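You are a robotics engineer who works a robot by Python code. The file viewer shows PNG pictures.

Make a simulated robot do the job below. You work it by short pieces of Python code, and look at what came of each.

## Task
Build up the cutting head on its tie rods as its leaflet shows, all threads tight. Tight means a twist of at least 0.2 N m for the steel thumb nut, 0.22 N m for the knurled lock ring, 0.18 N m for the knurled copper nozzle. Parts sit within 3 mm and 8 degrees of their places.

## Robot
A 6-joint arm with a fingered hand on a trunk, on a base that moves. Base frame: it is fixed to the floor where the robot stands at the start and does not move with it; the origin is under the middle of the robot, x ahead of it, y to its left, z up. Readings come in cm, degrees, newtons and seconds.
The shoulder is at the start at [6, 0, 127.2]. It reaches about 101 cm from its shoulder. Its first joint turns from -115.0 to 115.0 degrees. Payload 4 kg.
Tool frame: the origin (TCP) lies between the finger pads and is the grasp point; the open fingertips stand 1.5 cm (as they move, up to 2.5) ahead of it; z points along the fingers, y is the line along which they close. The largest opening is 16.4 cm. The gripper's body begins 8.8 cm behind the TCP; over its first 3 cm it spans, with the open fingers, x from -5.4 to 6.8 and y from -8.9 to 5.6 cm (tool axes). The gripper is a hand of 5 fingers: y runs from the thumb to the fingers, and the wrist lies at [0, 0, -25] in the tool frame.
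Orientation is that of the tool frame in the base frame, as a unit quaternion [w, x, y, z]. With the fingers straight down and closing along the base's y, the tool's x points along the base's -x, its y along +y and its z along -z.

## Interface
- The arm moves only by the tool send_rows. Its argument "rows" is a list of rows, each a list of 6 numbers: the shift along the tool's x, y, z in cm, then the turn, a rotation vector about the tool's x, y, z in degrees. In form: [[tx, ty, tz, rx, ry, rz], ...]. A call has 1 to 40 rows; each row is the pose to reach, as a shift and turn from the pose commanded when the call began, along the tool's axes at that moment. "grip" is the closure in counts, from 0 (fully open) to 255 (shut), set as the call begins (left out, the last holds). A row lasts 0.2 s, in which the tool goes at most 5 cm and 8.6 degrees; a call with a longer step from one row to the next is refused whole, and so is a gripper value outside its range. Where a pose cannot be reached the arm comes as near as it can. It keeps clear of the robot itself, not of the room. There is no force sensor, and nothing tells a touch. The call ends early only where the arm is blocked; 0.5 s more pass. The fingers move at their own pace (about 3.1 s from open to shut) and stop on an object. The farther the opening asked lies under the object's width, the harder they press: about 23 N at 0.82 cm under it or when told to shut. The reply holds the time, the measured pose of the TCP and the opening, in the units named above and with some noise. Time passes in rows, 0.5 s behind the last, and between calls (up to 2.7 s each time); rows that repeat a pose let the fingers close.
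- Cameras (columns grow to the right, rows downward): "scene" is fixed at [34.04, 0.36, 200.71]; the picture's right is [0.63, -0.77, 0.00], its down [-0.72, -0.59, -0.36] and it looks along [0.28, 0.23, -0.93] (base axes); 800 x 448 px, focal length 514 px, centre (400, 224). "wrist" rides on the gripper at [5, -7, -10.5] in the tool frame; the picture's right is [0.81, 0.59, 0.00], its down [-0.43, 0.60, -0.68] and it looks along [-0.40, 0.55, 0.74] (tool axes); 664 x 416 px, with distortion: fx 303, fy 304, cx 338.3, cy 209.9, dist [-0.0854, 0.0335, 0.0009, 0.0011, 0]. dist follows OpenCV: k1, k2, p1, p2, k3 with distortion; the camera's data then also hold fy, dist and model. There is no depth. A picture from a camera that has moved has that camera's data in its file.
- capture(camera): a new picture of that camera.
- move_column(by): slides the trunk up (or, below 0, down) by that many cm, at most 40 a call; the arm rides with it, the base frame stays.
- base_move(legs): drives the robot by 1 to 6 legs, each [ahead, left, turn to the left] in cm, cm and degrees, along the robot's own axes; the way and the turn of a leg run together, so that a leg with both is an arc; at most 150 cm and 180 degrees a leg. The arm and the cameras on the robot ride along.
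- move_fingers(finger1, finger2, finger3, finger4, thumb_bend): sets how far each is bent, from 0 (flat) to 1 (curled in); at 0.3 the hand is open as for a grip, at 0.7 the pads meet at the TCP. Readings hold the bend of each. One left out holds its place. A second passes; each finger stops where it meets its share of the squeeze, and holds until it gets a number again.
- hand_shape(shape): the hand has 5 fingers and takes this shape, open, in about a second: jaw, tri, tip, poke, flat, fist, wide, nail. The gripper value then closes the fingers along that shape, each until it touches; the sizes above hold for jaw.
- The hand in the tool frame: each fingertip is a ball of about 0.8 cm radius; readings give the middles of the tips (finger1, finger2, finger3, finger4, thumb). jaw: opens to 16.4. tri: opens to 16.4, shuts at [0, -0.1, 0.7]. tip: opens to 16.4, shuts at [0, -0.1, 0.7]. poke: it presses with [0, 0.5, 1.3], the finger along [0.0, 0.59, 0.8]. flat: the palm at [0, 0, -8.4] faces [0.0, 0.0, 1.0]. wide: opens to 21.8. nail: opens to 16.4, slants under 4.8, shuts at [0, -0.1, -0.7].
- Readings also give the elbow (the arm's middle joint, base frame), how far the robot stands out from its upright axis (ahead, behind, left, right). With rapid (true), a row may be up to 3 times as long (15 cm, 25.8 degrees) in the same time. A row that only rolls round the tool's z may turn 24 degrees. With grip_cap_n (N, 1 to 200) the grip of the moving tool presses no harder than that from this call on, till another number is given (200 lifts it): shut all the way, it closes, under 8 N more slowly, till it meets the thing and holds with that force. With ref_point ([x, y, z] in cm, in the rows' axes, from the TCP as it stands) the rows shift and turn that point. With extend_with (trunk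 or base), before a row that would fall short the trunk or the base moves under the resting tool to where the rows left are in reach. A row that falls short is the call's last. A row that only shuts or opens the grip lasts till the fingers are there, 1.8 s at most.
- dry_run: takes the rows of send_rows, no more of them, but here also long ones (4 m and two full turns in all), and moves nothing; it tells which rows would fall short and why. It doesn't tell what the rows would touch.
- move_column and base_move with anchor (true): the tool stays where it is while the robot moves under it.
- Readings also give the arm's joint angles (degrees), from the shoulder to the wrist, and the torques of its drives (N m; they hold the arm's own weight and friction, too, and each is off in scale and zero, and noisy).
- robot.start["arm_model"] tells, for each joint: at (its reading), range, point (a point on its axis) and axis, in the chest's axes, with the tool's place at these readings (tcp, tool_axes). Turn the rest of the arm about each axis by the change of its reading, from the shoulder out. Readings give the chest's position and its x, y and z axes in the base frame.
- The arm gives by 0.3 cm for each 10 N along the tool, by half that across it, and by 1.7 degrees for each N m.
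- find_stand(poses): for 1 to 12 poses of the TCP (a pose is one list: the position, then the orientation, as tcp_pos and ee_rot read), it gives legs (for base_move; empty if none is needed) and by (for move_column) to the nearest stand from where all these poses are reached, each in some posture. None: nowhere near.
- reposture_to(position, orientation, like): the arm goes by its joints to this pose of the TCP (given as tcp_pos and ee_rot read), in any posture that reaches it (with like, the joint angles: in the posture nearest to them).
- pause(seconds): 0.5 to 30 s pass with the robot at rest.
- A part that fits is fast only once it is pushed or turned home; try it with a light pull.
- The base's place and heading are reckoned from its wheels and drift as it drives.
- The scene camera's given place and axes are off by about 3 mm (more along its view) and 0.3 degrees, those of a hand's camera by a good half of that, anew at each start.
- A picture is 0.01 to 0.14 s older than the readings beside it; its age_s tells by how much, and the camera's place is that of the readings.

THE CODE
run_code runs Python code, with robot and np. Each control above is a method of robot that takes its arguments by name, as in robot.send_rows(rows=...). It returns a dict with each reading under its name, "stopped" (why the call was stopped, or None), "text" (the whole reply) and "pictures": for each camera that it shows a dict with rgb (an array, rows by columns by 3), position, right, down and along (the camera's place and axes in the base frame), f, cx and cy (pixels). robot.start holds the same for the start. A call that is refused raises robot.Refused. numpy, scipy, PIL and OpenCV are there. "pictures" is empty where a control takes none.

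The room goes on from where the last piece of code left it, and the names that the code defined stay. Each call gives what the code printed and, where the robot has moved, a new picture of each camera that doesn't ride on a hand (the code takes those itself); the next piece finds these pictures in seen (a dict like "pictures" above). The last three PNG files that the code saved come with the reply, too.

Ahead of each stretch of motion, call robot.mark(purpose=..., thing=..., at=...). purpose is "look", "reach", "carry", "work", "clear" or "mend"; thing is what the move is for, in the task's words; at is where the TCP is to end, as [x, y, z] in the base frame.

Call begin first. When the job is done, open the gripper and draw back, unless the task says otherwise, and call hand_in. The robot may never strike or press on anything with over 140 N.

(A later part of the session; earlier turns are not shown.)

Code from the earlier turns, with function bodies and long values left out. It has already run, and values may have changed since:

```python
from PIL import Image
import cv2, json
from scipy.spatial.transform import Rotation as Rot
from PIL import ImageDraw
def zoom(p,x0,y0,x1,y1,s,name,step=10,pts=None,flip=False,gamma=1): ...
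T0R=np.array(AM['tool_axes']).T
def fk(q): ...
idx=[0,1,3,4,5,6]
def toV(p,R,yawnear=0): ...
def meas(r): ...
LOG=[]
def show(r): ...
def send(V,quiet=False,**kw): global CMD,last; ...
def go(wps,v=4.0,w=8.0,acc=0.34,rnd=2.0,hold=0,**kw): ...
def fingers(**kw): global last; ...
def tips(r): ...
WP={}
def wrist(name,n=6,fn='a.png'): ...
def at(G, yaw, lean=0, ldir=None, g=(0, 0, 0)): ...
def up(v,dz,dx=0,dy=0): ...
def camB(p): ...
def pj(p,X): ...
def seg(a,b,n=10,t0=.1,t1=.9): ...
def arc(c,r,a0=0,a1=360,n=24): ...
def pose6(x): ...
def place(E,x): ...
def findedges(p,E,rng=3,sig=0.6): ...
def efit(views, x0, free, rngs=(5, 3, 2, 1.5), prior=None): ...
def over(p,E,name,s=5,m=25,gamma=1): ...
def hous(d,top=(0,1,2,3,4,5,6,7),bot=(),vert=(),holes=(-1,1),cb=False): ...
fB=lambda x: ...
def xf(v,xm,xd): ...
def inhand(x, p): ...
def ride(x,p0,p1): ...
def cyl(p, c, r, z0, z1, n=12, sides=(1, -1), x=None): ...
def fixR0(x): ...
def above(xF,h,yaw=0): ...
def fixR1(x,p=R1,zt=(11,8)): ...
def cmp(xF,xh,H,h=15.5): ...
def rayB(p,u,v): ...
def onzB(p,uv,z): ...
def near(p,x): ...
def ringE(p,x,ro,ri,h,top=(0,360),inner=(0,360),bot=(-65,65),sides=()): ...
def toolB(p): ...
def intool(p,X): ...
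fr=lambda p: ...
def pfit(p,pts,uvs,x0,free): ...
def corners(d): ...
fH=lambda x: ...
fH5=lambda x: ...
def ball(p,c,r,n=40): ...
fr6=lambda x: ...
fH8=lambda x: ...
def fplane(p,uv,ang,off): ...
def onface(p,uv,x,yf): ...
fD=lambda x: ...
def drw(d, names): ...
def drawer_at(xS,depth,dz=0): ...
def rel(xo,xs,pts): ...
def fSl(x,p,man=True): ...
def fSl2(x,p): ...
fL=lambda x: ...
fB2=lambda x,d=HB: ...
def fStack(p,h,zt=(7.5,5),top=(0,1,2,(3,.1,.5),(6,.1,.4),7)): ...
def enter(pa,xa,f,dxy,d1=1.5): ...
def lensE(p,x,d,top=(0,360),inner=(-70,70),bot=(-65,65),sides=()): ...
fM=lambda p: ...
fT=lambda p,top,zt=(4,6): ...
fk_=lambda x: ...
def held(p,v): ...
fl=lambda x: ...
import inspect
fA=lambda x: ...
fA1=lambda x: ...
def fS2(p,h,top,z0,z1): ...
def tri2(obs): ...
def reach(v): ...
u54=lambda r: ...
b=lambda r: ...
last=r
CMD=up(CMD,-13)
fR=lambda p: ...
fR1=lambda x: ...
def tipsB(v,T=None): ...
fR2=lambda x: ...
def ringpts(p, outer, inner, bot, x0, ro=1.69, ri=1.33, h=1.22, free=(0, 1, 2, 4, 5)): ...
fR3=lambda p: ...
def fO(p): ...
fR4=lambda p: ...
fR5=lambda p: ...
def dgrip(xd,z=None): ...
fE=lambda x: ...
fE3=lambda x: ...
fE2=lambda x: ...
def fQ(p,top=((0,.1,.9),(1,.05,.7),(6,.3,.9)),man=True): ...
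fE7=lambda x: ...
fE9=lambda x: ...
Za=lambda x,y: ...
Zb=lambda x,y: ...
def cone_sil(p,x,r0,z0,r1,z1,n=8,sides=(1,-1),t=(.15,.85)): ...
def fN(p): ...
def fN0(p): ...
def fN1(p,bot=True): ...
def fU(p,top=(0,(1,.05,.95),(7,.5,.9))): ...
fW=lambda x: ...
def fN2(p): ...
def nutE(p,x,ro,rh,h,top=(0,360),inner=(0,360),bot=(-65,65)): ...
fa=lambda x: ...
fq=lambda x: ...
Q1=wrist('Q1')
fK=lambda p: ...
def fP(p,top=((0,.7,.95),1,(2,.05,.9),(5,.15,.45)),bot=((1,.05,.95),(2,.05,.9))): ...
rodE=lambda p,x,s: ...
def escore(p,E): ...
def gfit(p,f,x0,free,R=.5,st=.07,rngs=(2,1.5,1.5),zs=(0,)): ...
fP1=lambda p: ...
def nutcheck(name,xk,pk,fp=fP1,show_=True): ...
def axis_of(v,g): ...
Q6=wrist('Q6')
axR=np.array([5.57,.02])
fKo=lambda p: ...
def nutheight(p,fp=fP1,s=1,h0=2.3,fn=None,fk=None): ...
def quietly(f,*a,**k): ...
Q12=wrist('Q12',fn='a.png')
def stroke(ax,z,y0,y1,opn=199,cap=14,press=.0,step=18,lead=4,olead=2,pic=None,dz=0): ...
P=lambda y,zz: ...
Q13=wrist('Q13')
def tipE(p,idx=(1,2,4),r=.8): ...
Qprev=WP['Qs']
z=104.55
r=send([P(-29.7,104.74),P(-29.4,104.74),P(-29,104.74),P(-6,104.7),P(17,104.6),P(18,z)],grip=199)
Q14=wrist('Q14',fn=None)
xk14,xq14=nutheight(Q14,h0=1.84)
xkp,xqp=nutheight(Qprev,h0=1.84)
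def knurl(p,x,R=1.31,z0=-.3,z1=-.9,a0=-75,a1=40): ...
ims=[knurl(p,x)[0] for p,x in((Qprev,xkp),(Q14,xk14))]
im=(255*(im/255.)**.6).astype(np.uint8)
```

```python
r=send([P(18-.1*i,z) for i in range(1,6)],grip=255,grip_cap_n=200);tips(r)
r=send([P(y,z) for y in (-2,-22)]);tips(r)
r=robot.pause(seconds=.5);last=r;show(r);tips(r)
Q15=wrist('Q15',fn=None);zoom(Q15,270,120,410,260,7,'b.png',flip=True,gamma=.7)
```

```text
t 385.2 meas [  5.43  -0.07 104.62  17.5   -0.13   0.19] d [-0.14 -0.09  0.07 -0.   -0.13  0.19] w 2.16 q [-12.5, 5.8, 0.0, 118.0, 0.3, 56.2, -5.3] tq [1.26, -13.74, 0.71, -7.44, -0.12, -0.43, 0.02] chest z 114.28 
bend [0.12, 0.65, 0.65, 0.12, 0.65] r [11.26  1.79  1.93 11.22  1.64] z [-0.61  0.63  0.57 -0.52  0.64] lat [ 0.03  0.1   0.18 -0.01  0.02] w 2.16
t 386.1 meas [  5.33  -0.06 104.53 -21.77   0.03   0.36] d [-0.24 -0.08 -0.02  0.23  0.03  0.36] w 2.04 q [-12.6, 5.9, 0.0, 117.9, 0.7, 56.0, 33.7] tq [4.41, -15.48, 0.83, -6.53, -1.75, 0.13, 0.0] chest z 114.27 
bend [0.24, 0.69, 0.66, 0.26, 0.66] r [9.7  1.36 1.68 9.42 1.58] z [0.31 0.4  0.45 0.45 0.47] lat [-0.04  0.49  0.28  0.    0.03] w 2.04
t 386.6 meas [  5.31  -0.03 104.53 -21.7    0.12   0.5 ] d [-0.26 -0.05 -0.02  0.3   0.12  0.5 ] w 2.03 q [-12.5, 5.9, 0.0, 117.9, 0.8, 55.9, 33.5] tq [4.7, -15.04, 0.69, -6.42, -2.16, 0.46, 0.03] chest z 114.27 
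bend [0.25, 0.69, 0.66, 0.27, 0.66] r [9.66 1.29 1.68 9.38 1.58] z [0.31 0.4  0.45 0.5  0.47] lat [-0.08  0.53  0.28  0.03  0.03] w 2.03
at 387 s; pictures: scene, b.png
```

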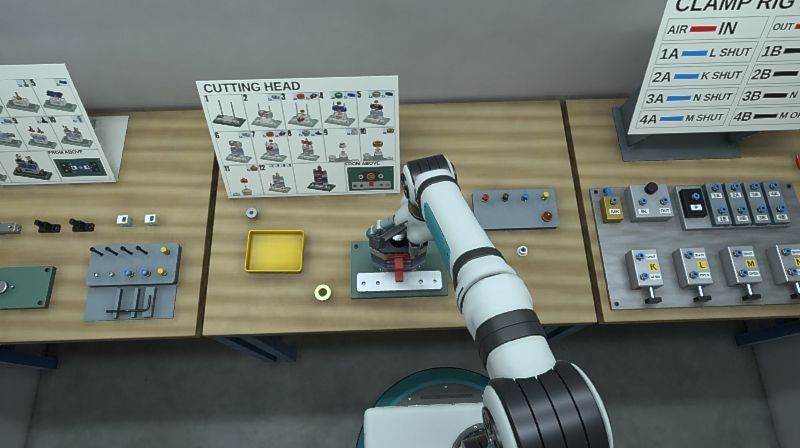

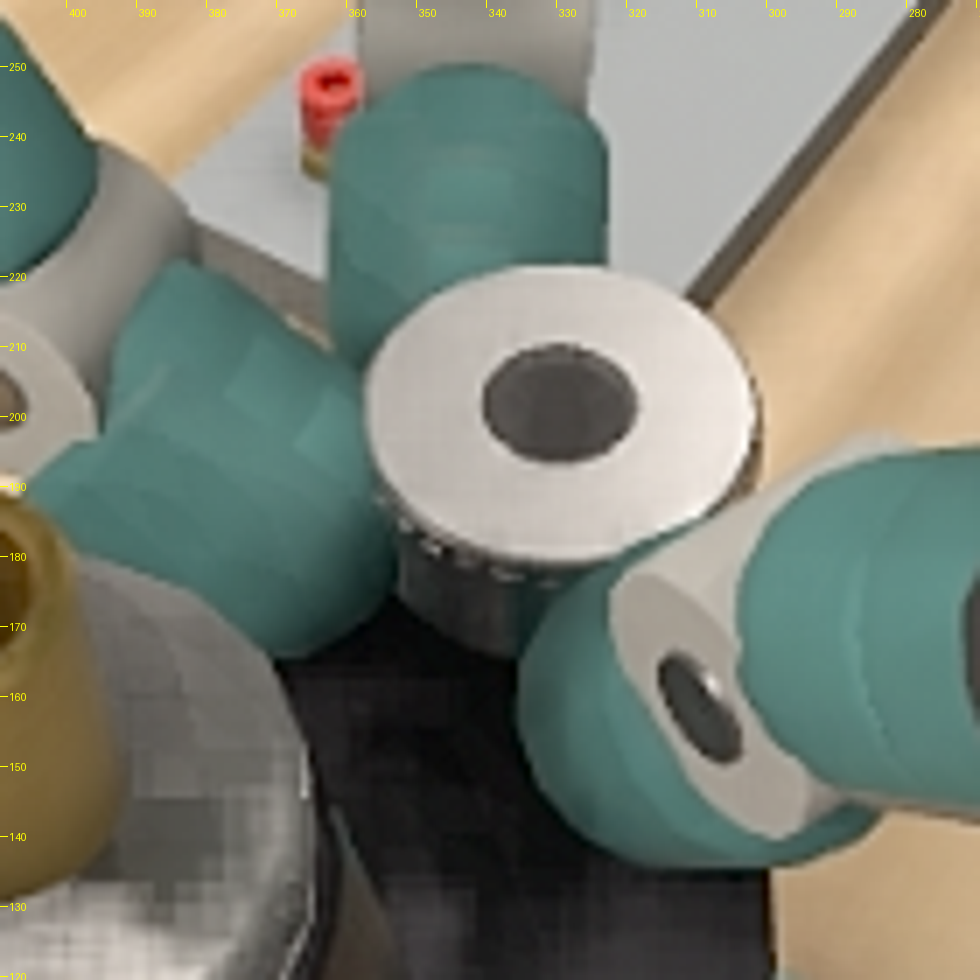

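```python
Q15=wrist('Q15',n=10,fn=None)
r=send([P(-27,z)]);tips(r)
Q16=wrist('Q16',n=10,fn=None)
def nutfit(p):
    f=lambda x:np.r_[ringE(p,x,1.26,.5,1.12,top=(-80,0),bot=None),ringE(p,x,1.26,.5,1.12,top=(70,250),inner=None,bot=None)]
    return gfit(p,f,held(p,[-.1,.2,-.1]),[0,1,2],R=.35)
def unwrap(p,x,A,R=1.31,z0=.1,z1=-1.0):
    Z=np.linspace(z0,z1,44);G=np.stack(np.meshgrid(A,Z),-1).reshape(-1,2);X=np.c_[x[0]+R*np.cos(np.radians(G[:,0])),x[1]+R*np.sin(np.radians(G[:,0])),x[2]+G[:,1]]
    u=pj(p,X).astype(np.float32).reshape(len(Z),-1,2);return cv2.remap(p['rgb'],u[...,0],u[...,1],cv2.INTER_CUBIC)
def showwrap(L,a0,a1,fn='a.png',**k):
    A=np.arange(a0,a1,.25);ims=[unwrap(p,x,A,**k) for p,x in L]
    im=np.concatenate(ims);im=(255*(im/255.)**.55).astype(np.uint8);I=Image.fromarray(im).resize((im.shape[1]*2,im.shape[0]*3));d=ImageDraw.Draw(I)
    for a in range(int(np.ceil(a0/12))*12,int(a1),12): d.line([(a-a0)*8,0,(a-a0)*8,I.size[1]],fill=(255,0,255));d.text(((a-a0)*8+2,0),str(a),fill=(255,255,0))
    I.save(fn)
x15=nutfit(Q15);x16=nutfit(Q16)
showwrap([(Qprev,xkp),(Q14,xk14),(Q15,x15),(Q16,x16)],140,290)
zoom(Q15,295,150,375,230,9,'b.png',flip=True,gamma=.55);zoom(Q16,295,150,375,230,9,'c.png',flip=True,gamma=.55)
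```

```text
t 387.3 meas [  5.27  -0.01 104.54 -26.29   0.22   0.04] d [-0.3  -0.03 -0.01  0.71  0.22  0.04] w 2.03 q [-12.8, 5.8, 0.0, 117.9, 0.2, 55.9, 38.7] tq [4.77, -14.72, 0.79, -5.2, -1.9, 1.01, 0.17] chest z 114.27 
bend [0.26, 0.68, 0.66, 0.27, 0.65] r [9.45 1.39 1.68 9.38 1.51] z [0.53 0.43 0.45 0.5  0.62] lat [-0.04  0.1   0.28  0.03  0.04] w 2.03
fit [  5.66  -0.04 104.64   0.     0.     0.  ] med 0.12 in 1.0 sd [0.01 0.01 0.02]
fit [  5.64  -0.05 104.65   0.     0.     0.  ] med 0.09 in 0.99 sd [0.02 0.01 0.02]
at 387 s; pictures: scene, a.png, b.png, c.png
```

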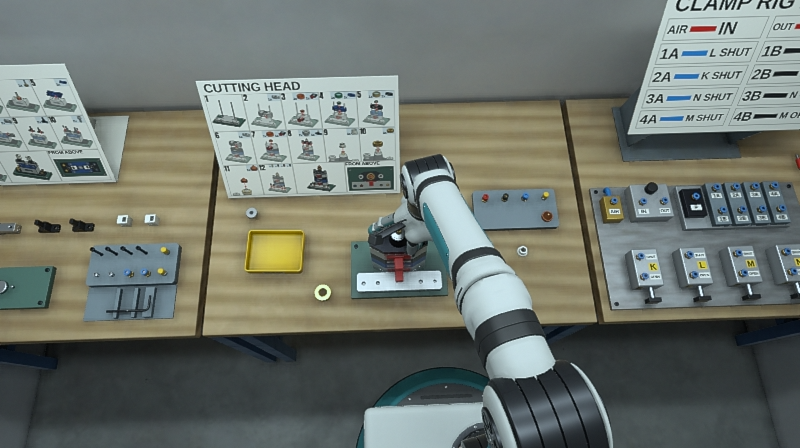

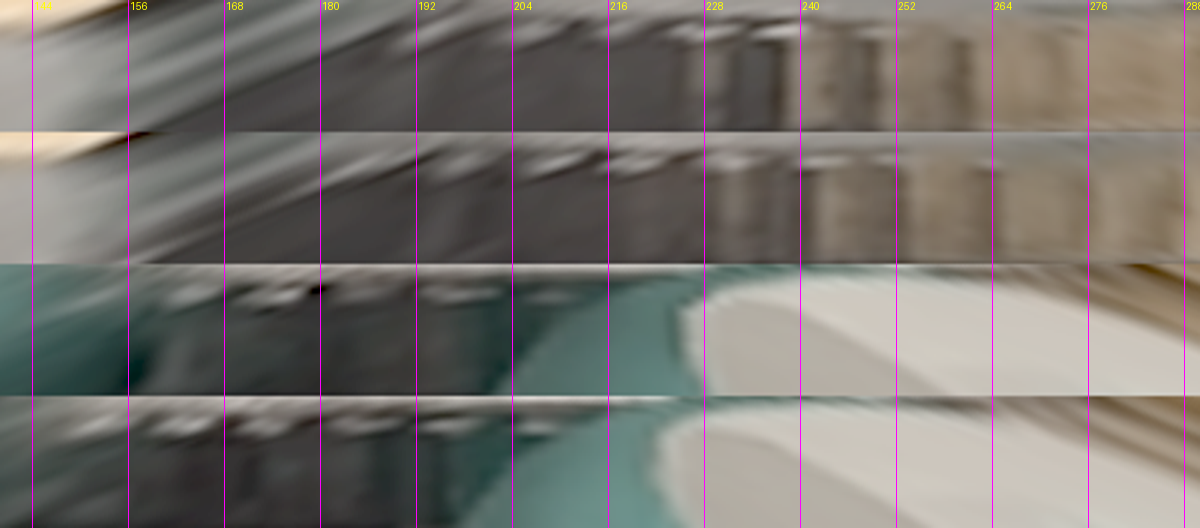

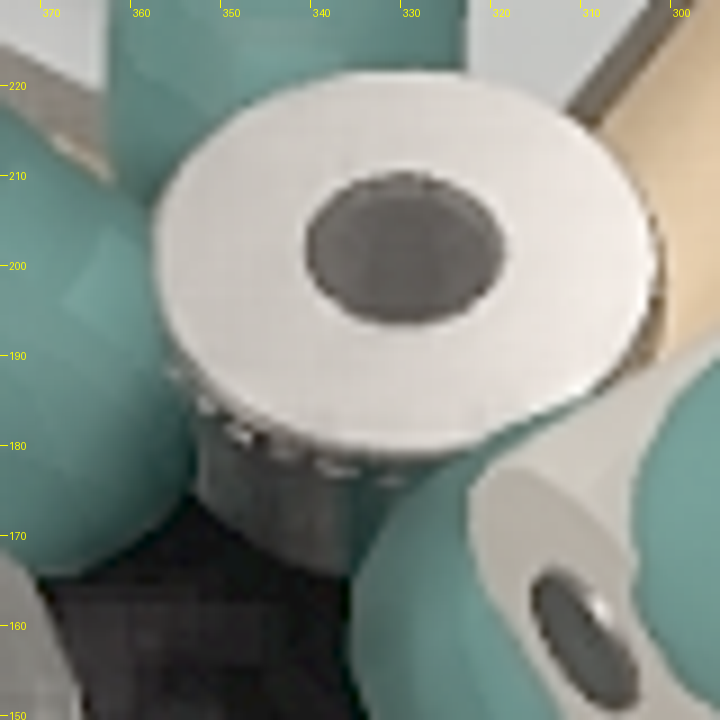

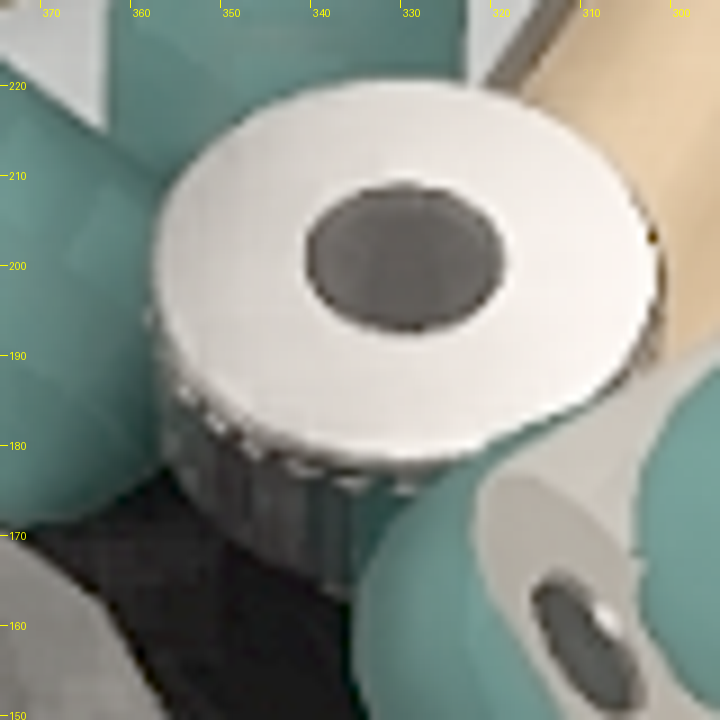

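```python
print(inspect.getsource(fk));print(idx)
AM=robot.start['arm_model']
def jac(q):
    p0,R0,_=fk(np.array(q,float));J=np.zeros((6,7))
    for i in idx:
        q1=np.array(q,float);q1[i]+=.01;p1,R1,_=fk(q1)
        J[:3,i]=(p1-p0)/100/np.radians(.01);J[3:,i]=Rot.from_matrix(R1@R0.T).as_rotvec()/np.radians(.01)
    return J,R0
SG=np.array([.3,.7,1,.35,.08,.1,.035])
def wrench(r,tq0):
    J,R0=jac(r['joint angles']);d=np.array(r['joint torques'])-tq0
    A=J.T[:,[0,1,2,5]][idx]/SG[idx,None];s=np.linalg.lstsq(A,d[idx]/SG[idx],rcond=None)[0]
    Ft=R0.T@s[:3];return np.r_[Ft,-s[3]]   # force of the hand on the thing (tool axes), clockwise twist
free=[r_['joint torques'] for c_,r_ in LOG if abs(c_[0]-5.57)<.05 and abs(c_[1]-.02)<.05 and r_['grip_width']>3.3 and c_[2]<105.4]
free=np.array(free);tqR=free.mean(0);print(len(free),tqR.round(2),free.std(0).round(2))
for c_,r_ in LOG[-44:]:
    if r_['grip_width']<3: print(r_['clock'],c_[3].round(0),wrench(r_,tqR).round(2),r_['bend'])
```

```text
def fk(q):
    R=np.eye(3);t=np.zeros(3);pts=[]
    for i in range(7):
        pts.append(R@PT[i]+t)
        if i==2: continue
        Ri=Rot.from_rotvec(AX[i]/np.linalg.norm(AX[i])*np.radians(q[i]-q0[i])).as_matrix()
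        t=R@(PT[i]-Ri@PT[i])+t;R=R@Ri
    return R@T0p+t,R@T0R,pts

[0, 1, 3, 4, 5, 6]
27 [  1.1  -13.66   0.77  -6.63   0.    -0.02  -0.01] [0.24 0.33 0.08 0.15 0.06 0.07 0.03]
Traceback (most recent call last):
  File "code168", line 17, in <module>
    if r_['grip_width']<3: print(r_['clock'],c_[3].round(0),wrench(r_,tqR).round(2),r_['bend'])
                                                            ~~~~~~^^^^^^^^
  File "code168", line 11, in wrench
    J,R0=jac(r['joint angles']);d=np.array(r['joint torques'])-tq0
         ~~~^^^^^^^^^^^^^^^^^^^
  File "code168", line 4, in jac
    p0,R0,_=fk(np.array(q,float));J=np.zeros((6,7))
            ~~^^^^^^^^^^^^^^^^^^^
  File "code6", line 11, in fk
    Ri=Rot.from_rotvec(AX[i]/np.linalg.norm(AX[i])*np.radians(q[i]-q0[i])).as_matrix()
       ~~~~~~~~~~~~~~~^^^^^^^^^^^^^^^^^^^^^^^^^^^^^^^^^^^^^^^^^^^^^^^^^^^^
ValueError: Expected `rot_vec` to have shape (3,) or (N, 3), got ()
at 387 s; pictures: none, as the robot has not moved
```

```python
AX=np.array(AM['axis'],float);PT=np.array(AM['point'],float);q0=np.array(AM['at'],float)
print(fk(q0)[0],AM['tcp'],T0R.round(2))
for c_,r_ in LOG[-50:]:
    if r_['grip_width']<3: print(r_['clock'],c_[3].round(0),wrench(r_,tqR).round(2),r_['bend'])
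```

```text
[ 38.59 -23.44  -7.22] [38.59, -23.44, -7.22] [[-1.  0.  0.]
 [ 0.  1. -0.]
 [-0. -0. -1.]]
295.5 -54.0 [ 0.44 -1.4  -0.46 -0.03] [0.21, 0.65, 0.65, 0.2, 0.64]
299.1 -54.0 [-2.29 -3.3  -3.01 -0.05] [0.16, 0.65, 0.65, 0.21, 0.64]
302.6 -54.0 [ 3.71  0.08  0.82 -0.03] [0.19, 0.65, 0.65, 0.18, 0.65]
306.2 -54.0 [-0.74 -0.74 -1.12  0.02] [0.17, 0.65, 0.65, 0.18, 0.65]
309.9 -54.0 [ 0.41 -0.88 -1.12  0.01] [0.2, 0.65, 0.65, 0.17, 0.65]
313.5 -54.0 [ 1.2  -1.42 -0.18  0.02] [0.17, 0.65, 0.65, 0.19, 0.64]
317.7 -54.0 [-0.89 -2.41 -2.33  0.03] [0.27, 0.65, 0.65, 0.2, 0.64]
322.7 -54.0 [-0.78 -2.92 -2.79  0.01] [0.26, 0.66, 0.65, 0.22, 0.64]
326.9 -54.0 [ 0.82 -1.2  -0.45  0.  ] [0.19, 0.65, 0.65, 0.19, 0.65]
330.7 -54.0 [ 1.26 -1.52 -2.14  0.02] [0.24, 0.66, 0.65, 0.21, 0.64]
334.5 -54.0 [ 1.03  2.81 -2.25 -0.06] [0.23, 0.65, 0.65, 0.24, 0.65]
338.5 -54.0 [-0.26  0.06 -0.35 -0.01] [0.23, 0.66, 0.65, 0.23, 0.64]
342.4 -54.0 [ 0.84 -1.17 -0.05  0.  ] [0.19, 0.65, 0.65, 0.26, 0.66]
346.8 -54.0 [ 0.98 -1.09 -4.46 -0.02] [0.27, 0.65, 0.65, 0.27, 0.64]
351.0 -54.0 [ 1.1  -0.56 -1.61 -0.  ] [0.22, 0.65, 0.65, 0.2, 0.65]
354.7 -54.0 [ 0.6  -1.01  0.06 -0.04] [0.16, 0.65, 0.65, 0.2, 0.65]
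358.4 -54.0 [ 0.6  -1.55 -2.55  0.1 ] [0.21, 0.65, 0.65, 0.22, 0.64]
362.5 -54.0 [-0.03 -1.22 -1.35 -0.04] [0.26, 0.67, 0.67, 0.25, 0.65]
366.8 -54.0 [2.11 0.49 0.48 0.03] [0.23, 0.68, 0.68, 0.18, 0.65]
370.9 -54.0 [-4.98  0.15 -1.77  0.06] [0.23, 0.69, 0.67, 0.17, 0.65]
375.1 -54.0 [-6.32  2.66 -3.    0.17] [0.24, 0.68, 0.66, 0.17, 0.65]
378.5 18.0 [-1.14  2.19  0.09 -0.08] [0.12, 0.66, 0.65, 0.13, 0.65]
380.2 -6.0 [-2.94  2.63 -2.48  0.12] [0.26, 0.66, 0.65, 0.27, 0.65]
381.3 -30.0 [-6.36  5.23 -1.31  0.07] [0.27, 0.68, 0.69, 0.27, 0.66]
385.2 18.0 [-0.72  1.59 -0.12  0.02] [0.12, 0.65, 0.65, 0.12, 0.65]
386.1 -22.0 [-7.3   3.94 -1.81 -0.  ] [0.24, 0.69, 0.66, 0.26, 0.66]
387.3 -27.0 [-9.87  2.49 -1.88  0.16] [0.26, 0.68, 0.66, 0.27, 0.65]
at 387 s; pictures: none, as the robot has not moved
```

```python
r=fingers(finger2=.6,finger3=.6);show(r);print(wrench(r,tqR).round(2))
Q17=wrist('Q17',fn=None);zoom(Q17,270,120,410,260,7,'b.png',flip=True,gamma=.7)
x17=nutfit(Q17);print(intool(Q17,x17[:3]))
```

```text
bend [0.26, 0.62, 0.61, 0.27, 0.65] r [9.45 2.69 2.87 9.38 1.77] z [0.53 0.4  0.5  0.5  0.73] lat [-0.04  0.03  0.36  0.03 -0.01] w 7.55
t 388.2 meas [  5.52  -0.12 104.56 -26.86   0.18   0.27] d [-0.05 -0.14  0.01  0.14  0.18  0.27] w 7.55 q [-12.6, 5.8, 0.0, 118.0, 0.2, 56.0, 39.0] tq [2.07, -13.62, 0.82, -6.76, -0.56, -0.21, 0.02] chest z 114.17 
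[-1.59  2.23  0.46  0.02]
fit [  5.52  -0.19 104.77   0.     0.     0.  ] med 0.22 in 0.94 sd [0.02 0.01 0.02]
[ 0.0395692   0.18682798 -0.1512352 ]
at 388 s; pictures: scene, b.png
```

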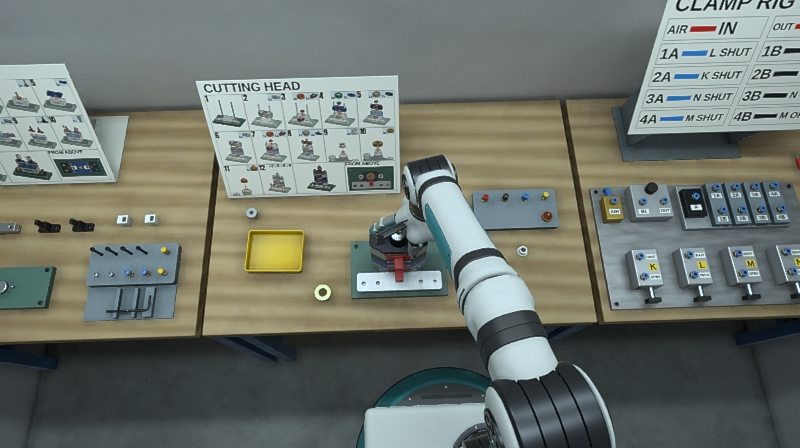

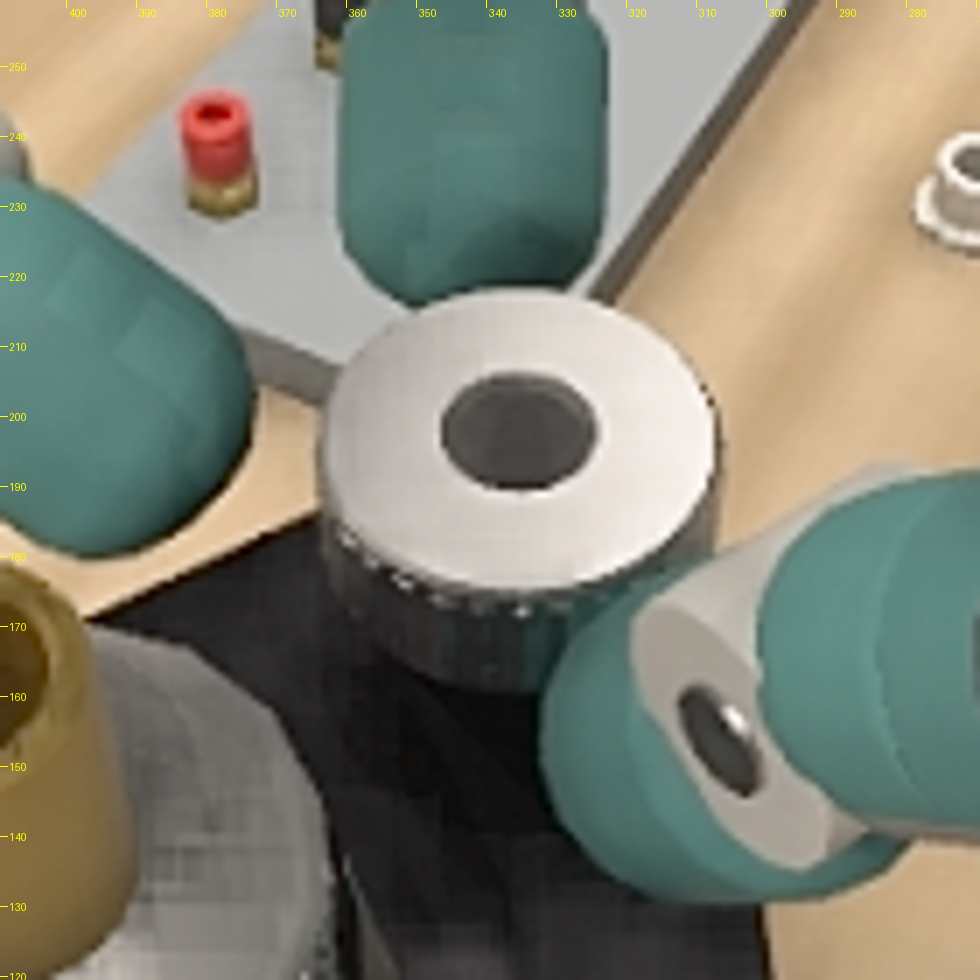

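```python
def TP(y,d,zz=104.55,ax=None):
    ax=axR if ax is None else ax
    return at([ax[0],ax[1],zz],y,g=(0,-d,0))
def rep(r): print(r['clock'],'W',wrench(r,tqR).round(2),'J7',r['joint torques'][6],'thumb',r['fingertips'][4],'d',(toV(*meas(r),CMD[3])-CMD).round(2),r['stopped'] or '')
r=send([TP(-27,.4),TP(-27,.8)],quiet=True);rep(r)
W=wrench(r,tqR)
if W[1]<30:
    r=send([TP(-32,.8),TP(-37,.8)],quiet=True);rep(r)
Q18=wrist('Q18',fn=None);zoom(Q18,270,120,410,260,7,'b.png',flip=True,gamma=.7)
```

```text
389.0 W [-1.91  6.39  3.61 -0.03] J7 -0.03 thumb [0.08, -2.09, 0.79] d [-0.07 -0.3   0.19  0.23 -0.11 -0.02] 
389.8 W [ 0.49  6.01  2.05 -0.05] J7 -0.06 thumb [0.08, -2.09, 0.79] d [-0.13 -0.22  0.16  0.22  0.11  0.01]
at 390 s; pictures: scene, b.png
```

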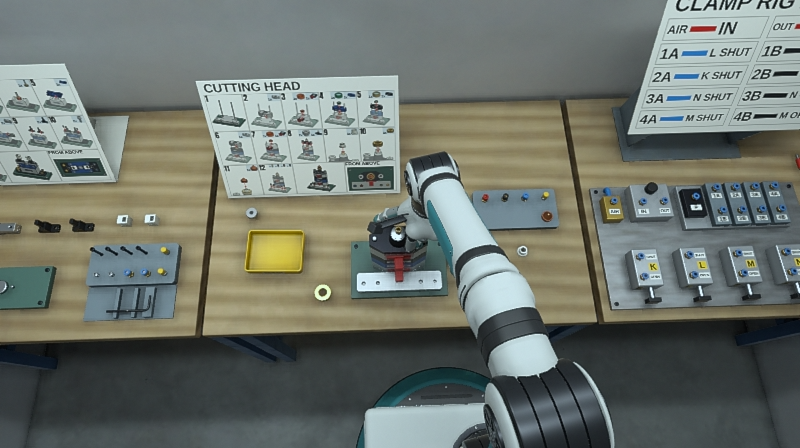

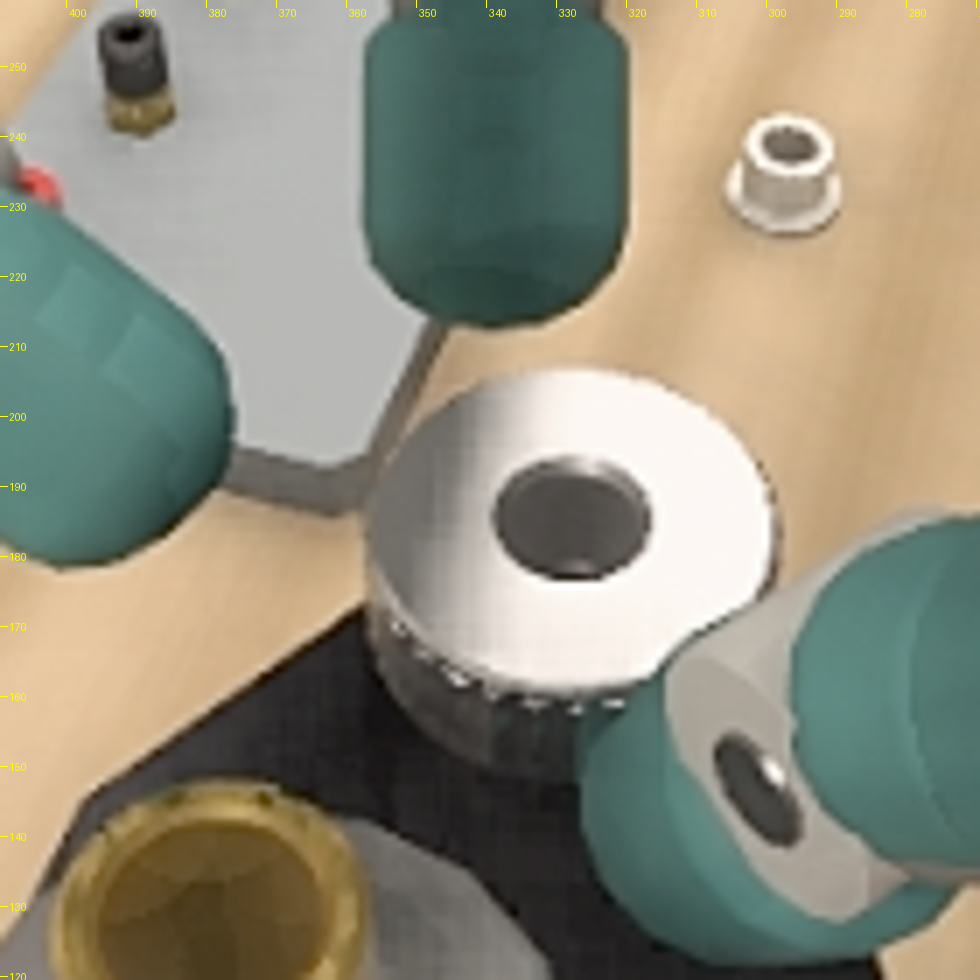

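```python
def tiprel(name):
    p=wrist(name,fn=None);x=gfit(p,lambda x:np.r_[ringE(p,x,1.26,.5,1.12,top=(-80,-15),bot=None),ringE(p,x,1.26,.5,1.12,top=(110,260),inner=None,bot=None)],np.r_[5.55,-.12,104.72,0,0,0],[0,1,2],R=.42)
    c_=intool(p,x[:3]);T=np.array(p['r']['fingertips']);print('nut in tool',c_.round(2),'tip dist',np.linalg.norm(T[:,:2]-c_[:2],axis=1).round(2),'below top',(T[:,2]-c_[2]).round(2));return p,x
Q18,x18=tiprel('Q18')
for d in (1.5,2.2):
    r=send([TP(-37,d-.35,104.55),TP(-37,d,104.55)],quiet=True);rep(r)
    p,x=tiprel('Q19')
    if wrench(r,tqR)[1]>20: break
zoom(p,250,100,390,240,7,'b.png',flip=True,gamma=.7)
```

```text
fit [  5.53  -0.14 104.95   0.     0.     0.  ] med 0.3 in 0.82 sd [0.02 0.01 0.02]
nut in tool [ 0.19 -0.57 -0.12] tip dist [9.11 3.21 3.45 9.4  1.53] below top [0.65 0.63 0.75 0.62 0.91]
390.5 W [ 1.69 16.27 12.35 -0.01] J7 0.03 thumb [0.07, -2.5, 0.9] d [-0.24 -0.41  0.32  0.22 -0.14  0.22] 
fit [  5.43  -0.18 104.79   0.     0.     0.  ] med 0.17 in 0.96 sd [0.02 0.01 0.02]
nut in tool [ 0.01 -0.95  0.13] tip dist [9.19 3.57 3.71 9.15 1.55] below top [0.4  0.45 0.5  0.37 0.77]
391.3 W [ 1.51 19.68 13.2   0.03] J7 0.08 thumb [-0.03, -3.05, 1.12] d [-0.24 -0.56  0.38  0.22 -0.28  0.43] 
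fit [  5.61  -0.14 104.66   0.     0.     0.  ] med 0.15 in 0.99 sd [0.02 0.   0.02]
nut in tool [ 0.09 -1.52  0.26] tip dist [9.01 4.05 4.14 9.12 1.53] below top [0.27 0.32 0.3  0.24 0.86]
at 391 s; pictures: scene, b.png
```

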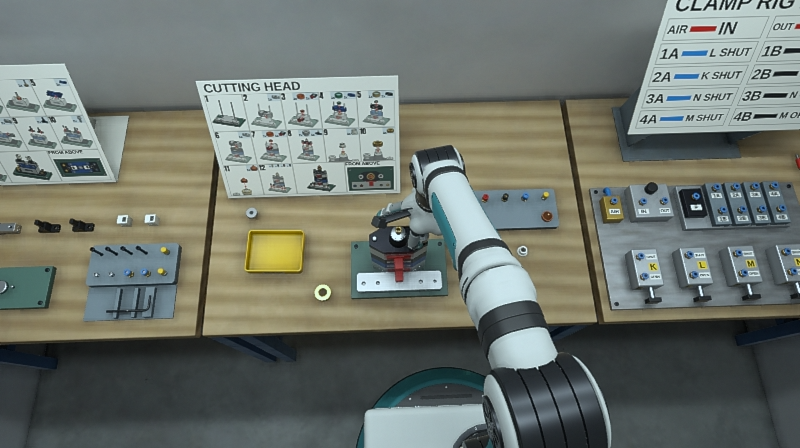

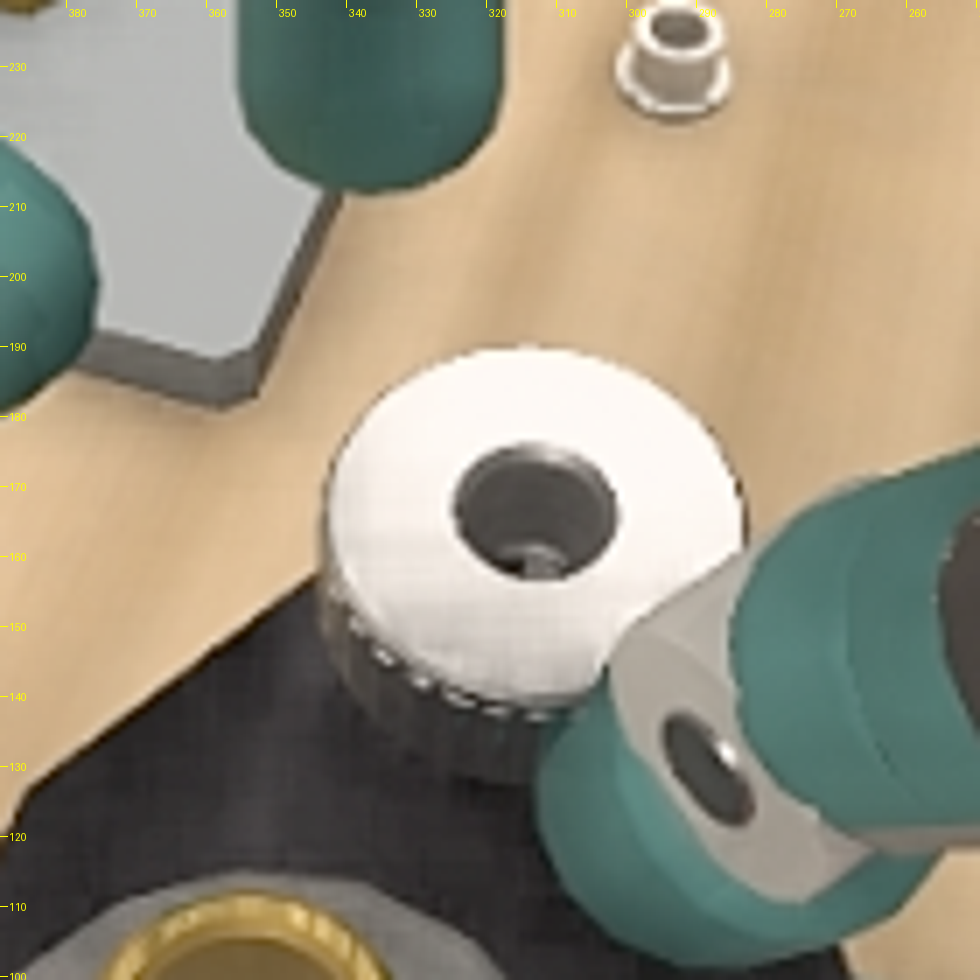

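```python
def rep(r,d=None):
    W=wrench(r,tqR);T=np.array(r['fingertips'][4])
    print(r['clock'],'W',W.round(2),'J7',r['joint torques'][6],'thumb',T,'d',(toV(*meas(r),CMD[3])-CMD).round(2),r['stopped'] or '');return W
r=send([TP(-37,2.2,104.95)],quiet=True);W=rep(r)
v=at([axR[0],axR[1],104.95],-43,g=(-.35,-2.2,0))
r=send([v],quiet=True);W=rep(r)
p,x=tiprel('Q20');Q20,x20=p,x
zoom(p,250,100,390,240,7,'b.png',flip=True,gamma=.7)
```

```text
392.0 W [ 0.83 14.56  2.66 -0.  ] J7 0.03 thumb [-0.03 -3.05  1.12] d [-0.24 -0.55 -0.04  0.06 -0.14  0.22] 
392.6 W [ 7.49 13.7   2.48  0.22] J7 0.24 thumb [-0.03 -3.05  1.12] d [-0.12 -0.72  0.02  0.47 -0.36  0.33] 
fit [  5.54  -0.08 104.81   0.     0.     0.  ] med 0.25 in 0.81 sd [0.02 0.   0.02]
nut in tool [ 0.11 -1.61  0.2 ] tip dist [8.98 4.13 4.22 9.13 1.44] below top [0.33 0.38 0.36 0.3  0.92]
at 393 s; pictures: scene, b.png
```

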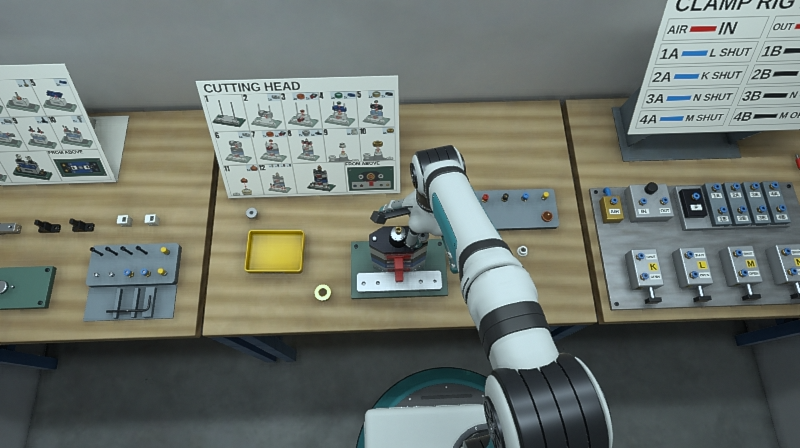

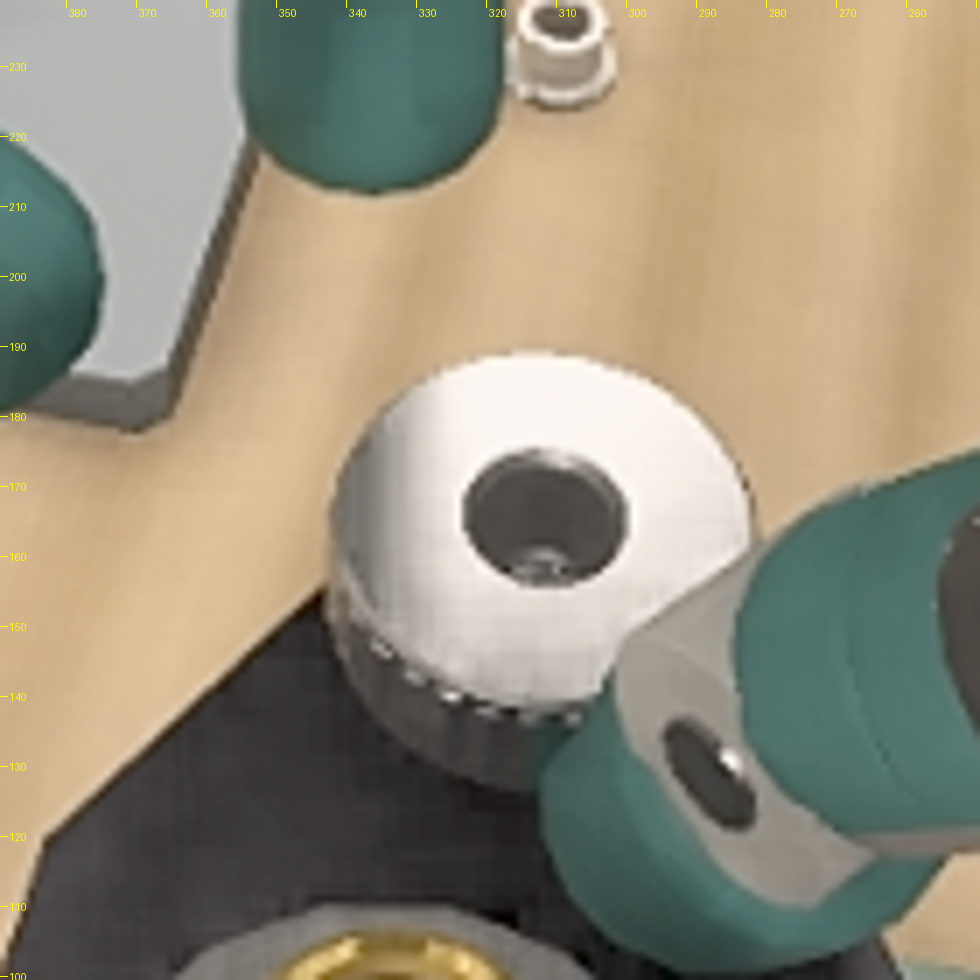

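```python
def nuttorque(r,p,x):
    W=wrench(r,tqR);c_=intool(p,x[:3]);T=np.array(r['fingertips'][4]);u=(T[:2]-c_[:2]);u/=np.linalg.norm(u)
    N=-(W[:2]@u);Ft=u[0]*W[1]-u[1]*W[0]
    print('N %.1f Ft %.1f Fz %.1f  twist by J7 %.3f  by Ft*1.25 %.3f'%(N,Ft,W[2],W[3]-(c_[0]*W[1]-c_[1]*W[0])/100,Ft*.0125))
nuttorque(r,Q20,x20)
v=at([axR[0],axR[1],104.95],-43,g=(-.85,-2.75,0))
r=send([(CMD+v)/2,v],quiet=True);W=rep(r)
Q21,x21=tiprel('Q21');nuttorque(r,Q21,x21)
showwrap([(Q16,x16),(Q20,x20),(Q21,x21)],110,260)
zoom(Q21,240,90,380,230,7,'b.png',flip=True,gamma=.7)
```

```text
N 14.4 Ft 6.1 Fz 2.5  twist by J7 0.087  by Ft*1.25 0.077
393.4 W [-1.89 18.29  1.83 -0.16] J7 -0.13 thumb [-0.01 -3.26  1.15] d [-0.45 -0.5   0.02 -0.02 -0.26  0.56] 
fit [  5.67  -0.15 104.72   0.     0.     0.  ] med 0.11 in 1.0 sd [0.02 0.   0.02]
nut in tool [-0.85 -1.92  0.41] tip dist [9.9  4.84 4.23 8.13 1.59] below top [0.12 0.17 0.15 0.09 0.74]
N 16.5 Ft 8.1 Fz 1.8  twist by J7 0.031  by Ft*1.25 0.102
at 393 s; pictures: scene, a.png, b.png
```

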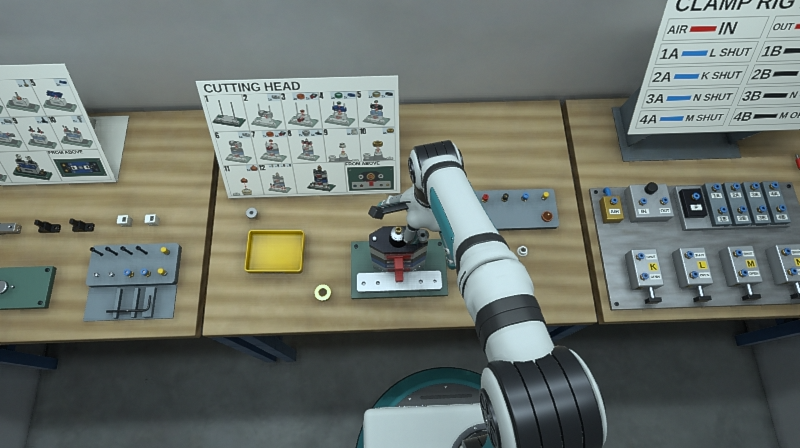

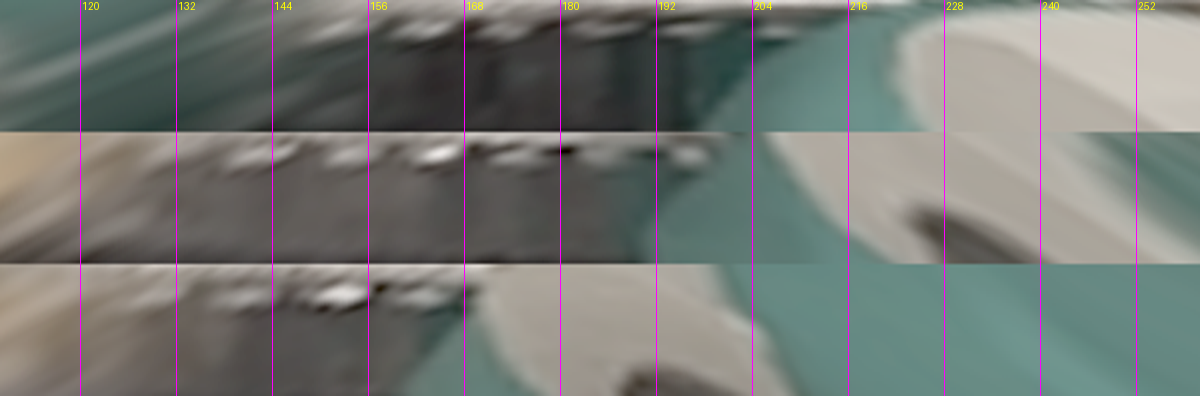

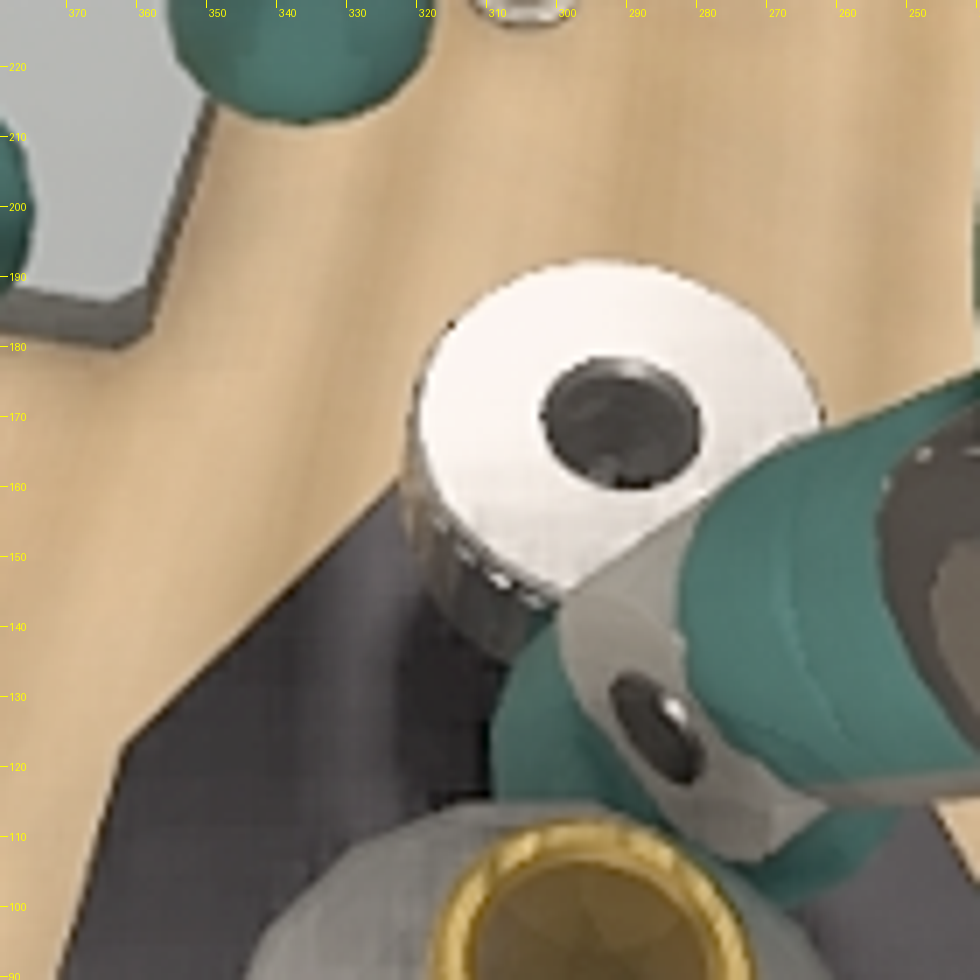

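```python
r=go([at([axR[0],axR[1],104.9],-38,g=(-.5,-1.0,0)),np.r_[axR,104.8,-25,0,0]],v=1.2,w=6,rnd=.3,grip=199);tips(r)
Q22,x22=tiprel('Q22')
showwrap([(Q16,x16),(Q20,x20),(Q22,x22)],110,260)
zoom(Q22,250,100,420,260,6,'b.png',flip=True,gamma=.7)
```

```text
t 395.1 meas [  5.52  -0.24 104.86 -24.98   0.2    0.16] d [-0.05 -0.26  0.06  0.02  0.2   0.16] w 3.57 q [-12.6, 5.5, 0.0, 118.0, 0.2, 56.2, 37.3] tq [1.16, -14.09, 0.87, -6.85, 0.05, -0.02, -0.04] chest z 114.17 
bend [0.0, 0.61, 0.61, 0.08, 0.62] r [11.9   2.65  2.53 11.53  2.07] z [-1.12  0.55  0.65 -0.69  0.53] lat [ 0.05  0.01 -0.04  0.09 -0.03] w 3.57
fit [  5.53  -0.2  104.71   0.     0.     0.  ] med 0.14 in 0.96 sd [0.02 0.01 0.02]
nut in tool [0.05 0.19 0.09] tip dist [11.92  2.47  2.41 11.63  2.26] below top [-1.21  0.46  0.56 -0.78  0.44]
at 395 s; pictures: scene, a.png, b.png
```

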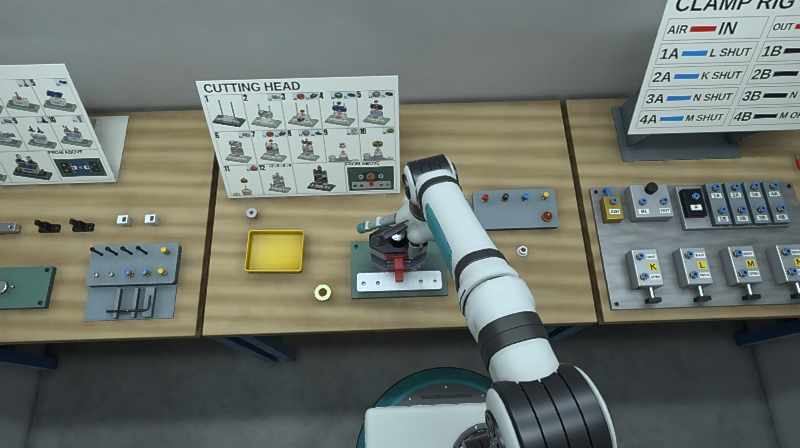

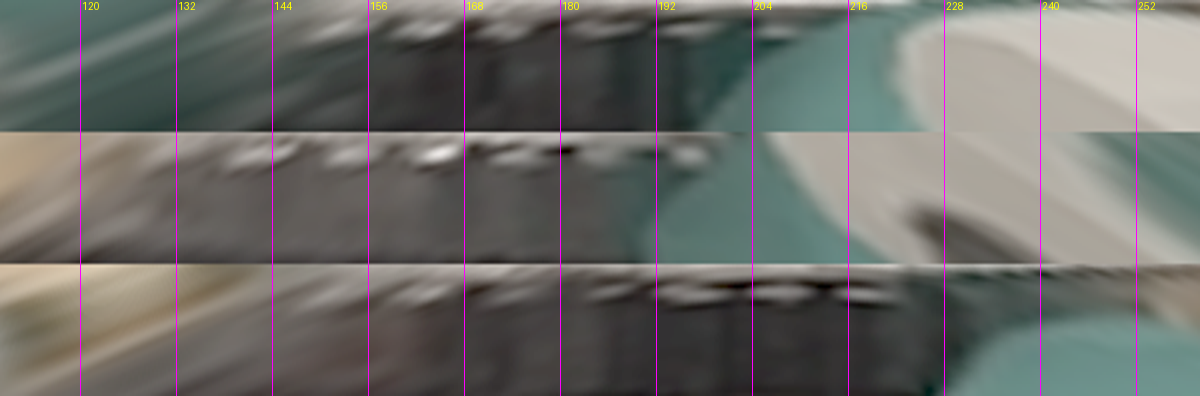

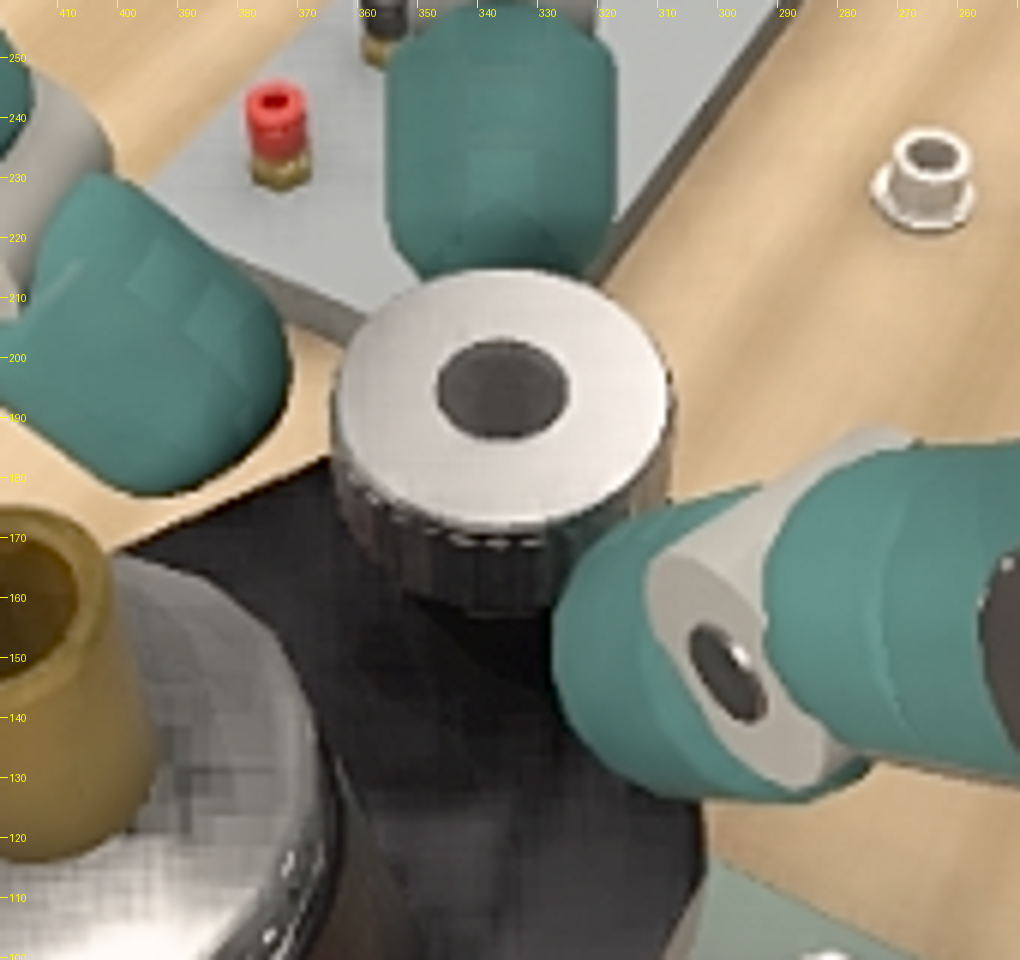

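```python
def rep2(r):
    W=wrench(r,tqR);print(r['clock'],'W',W.round(2),'J7',r['joint torques'][6],'tips',np.array(r['fingertips'])[[1,2,4]].tolist(),'d',(toV(*meas(r),CMD[3])-CMD).round(2),r['stopped'] or '');return W
r=go([P(-15,106.0),P(0,106.9)],v=1.2,w=8,rnd=.3,quiet=True)
r=send([P(y,106.9) for y in (4,8,12,15,17,18)],grip=255,grip_cap_n=200,quiet=True);rep2(r)
r=go([P(18,105.3)],v=.5,quiet=True);W=rep2(r)
Q23=wrist('Q23',fn=None);zoom(Q23,260,100,420,260,6,'b.png',flip=True,gamma=.7)
```

```text
398.4 W [0.27 0.62 0.77 0.01] J7 0.01 tips [[0.6, 0.83, 0.87], [-0.63, 0.77, 0.76], [0.01, -0.54, 0.61]] d [-0.02 -0.13  0.1  -0.    0.22 -0.13] 
400.1 W [-1.27 -1.46 24.99 -0.06] J7 -0.07 tips [[0.5, 0.3, 0.95], [-0.57, 0.33, 0.72], [-0.03, -0.35, 0.58]] d [-0.13  0.05  1.48 -0.03  1.28  0.56]
at 400 s; pictures: scene, b.png
```

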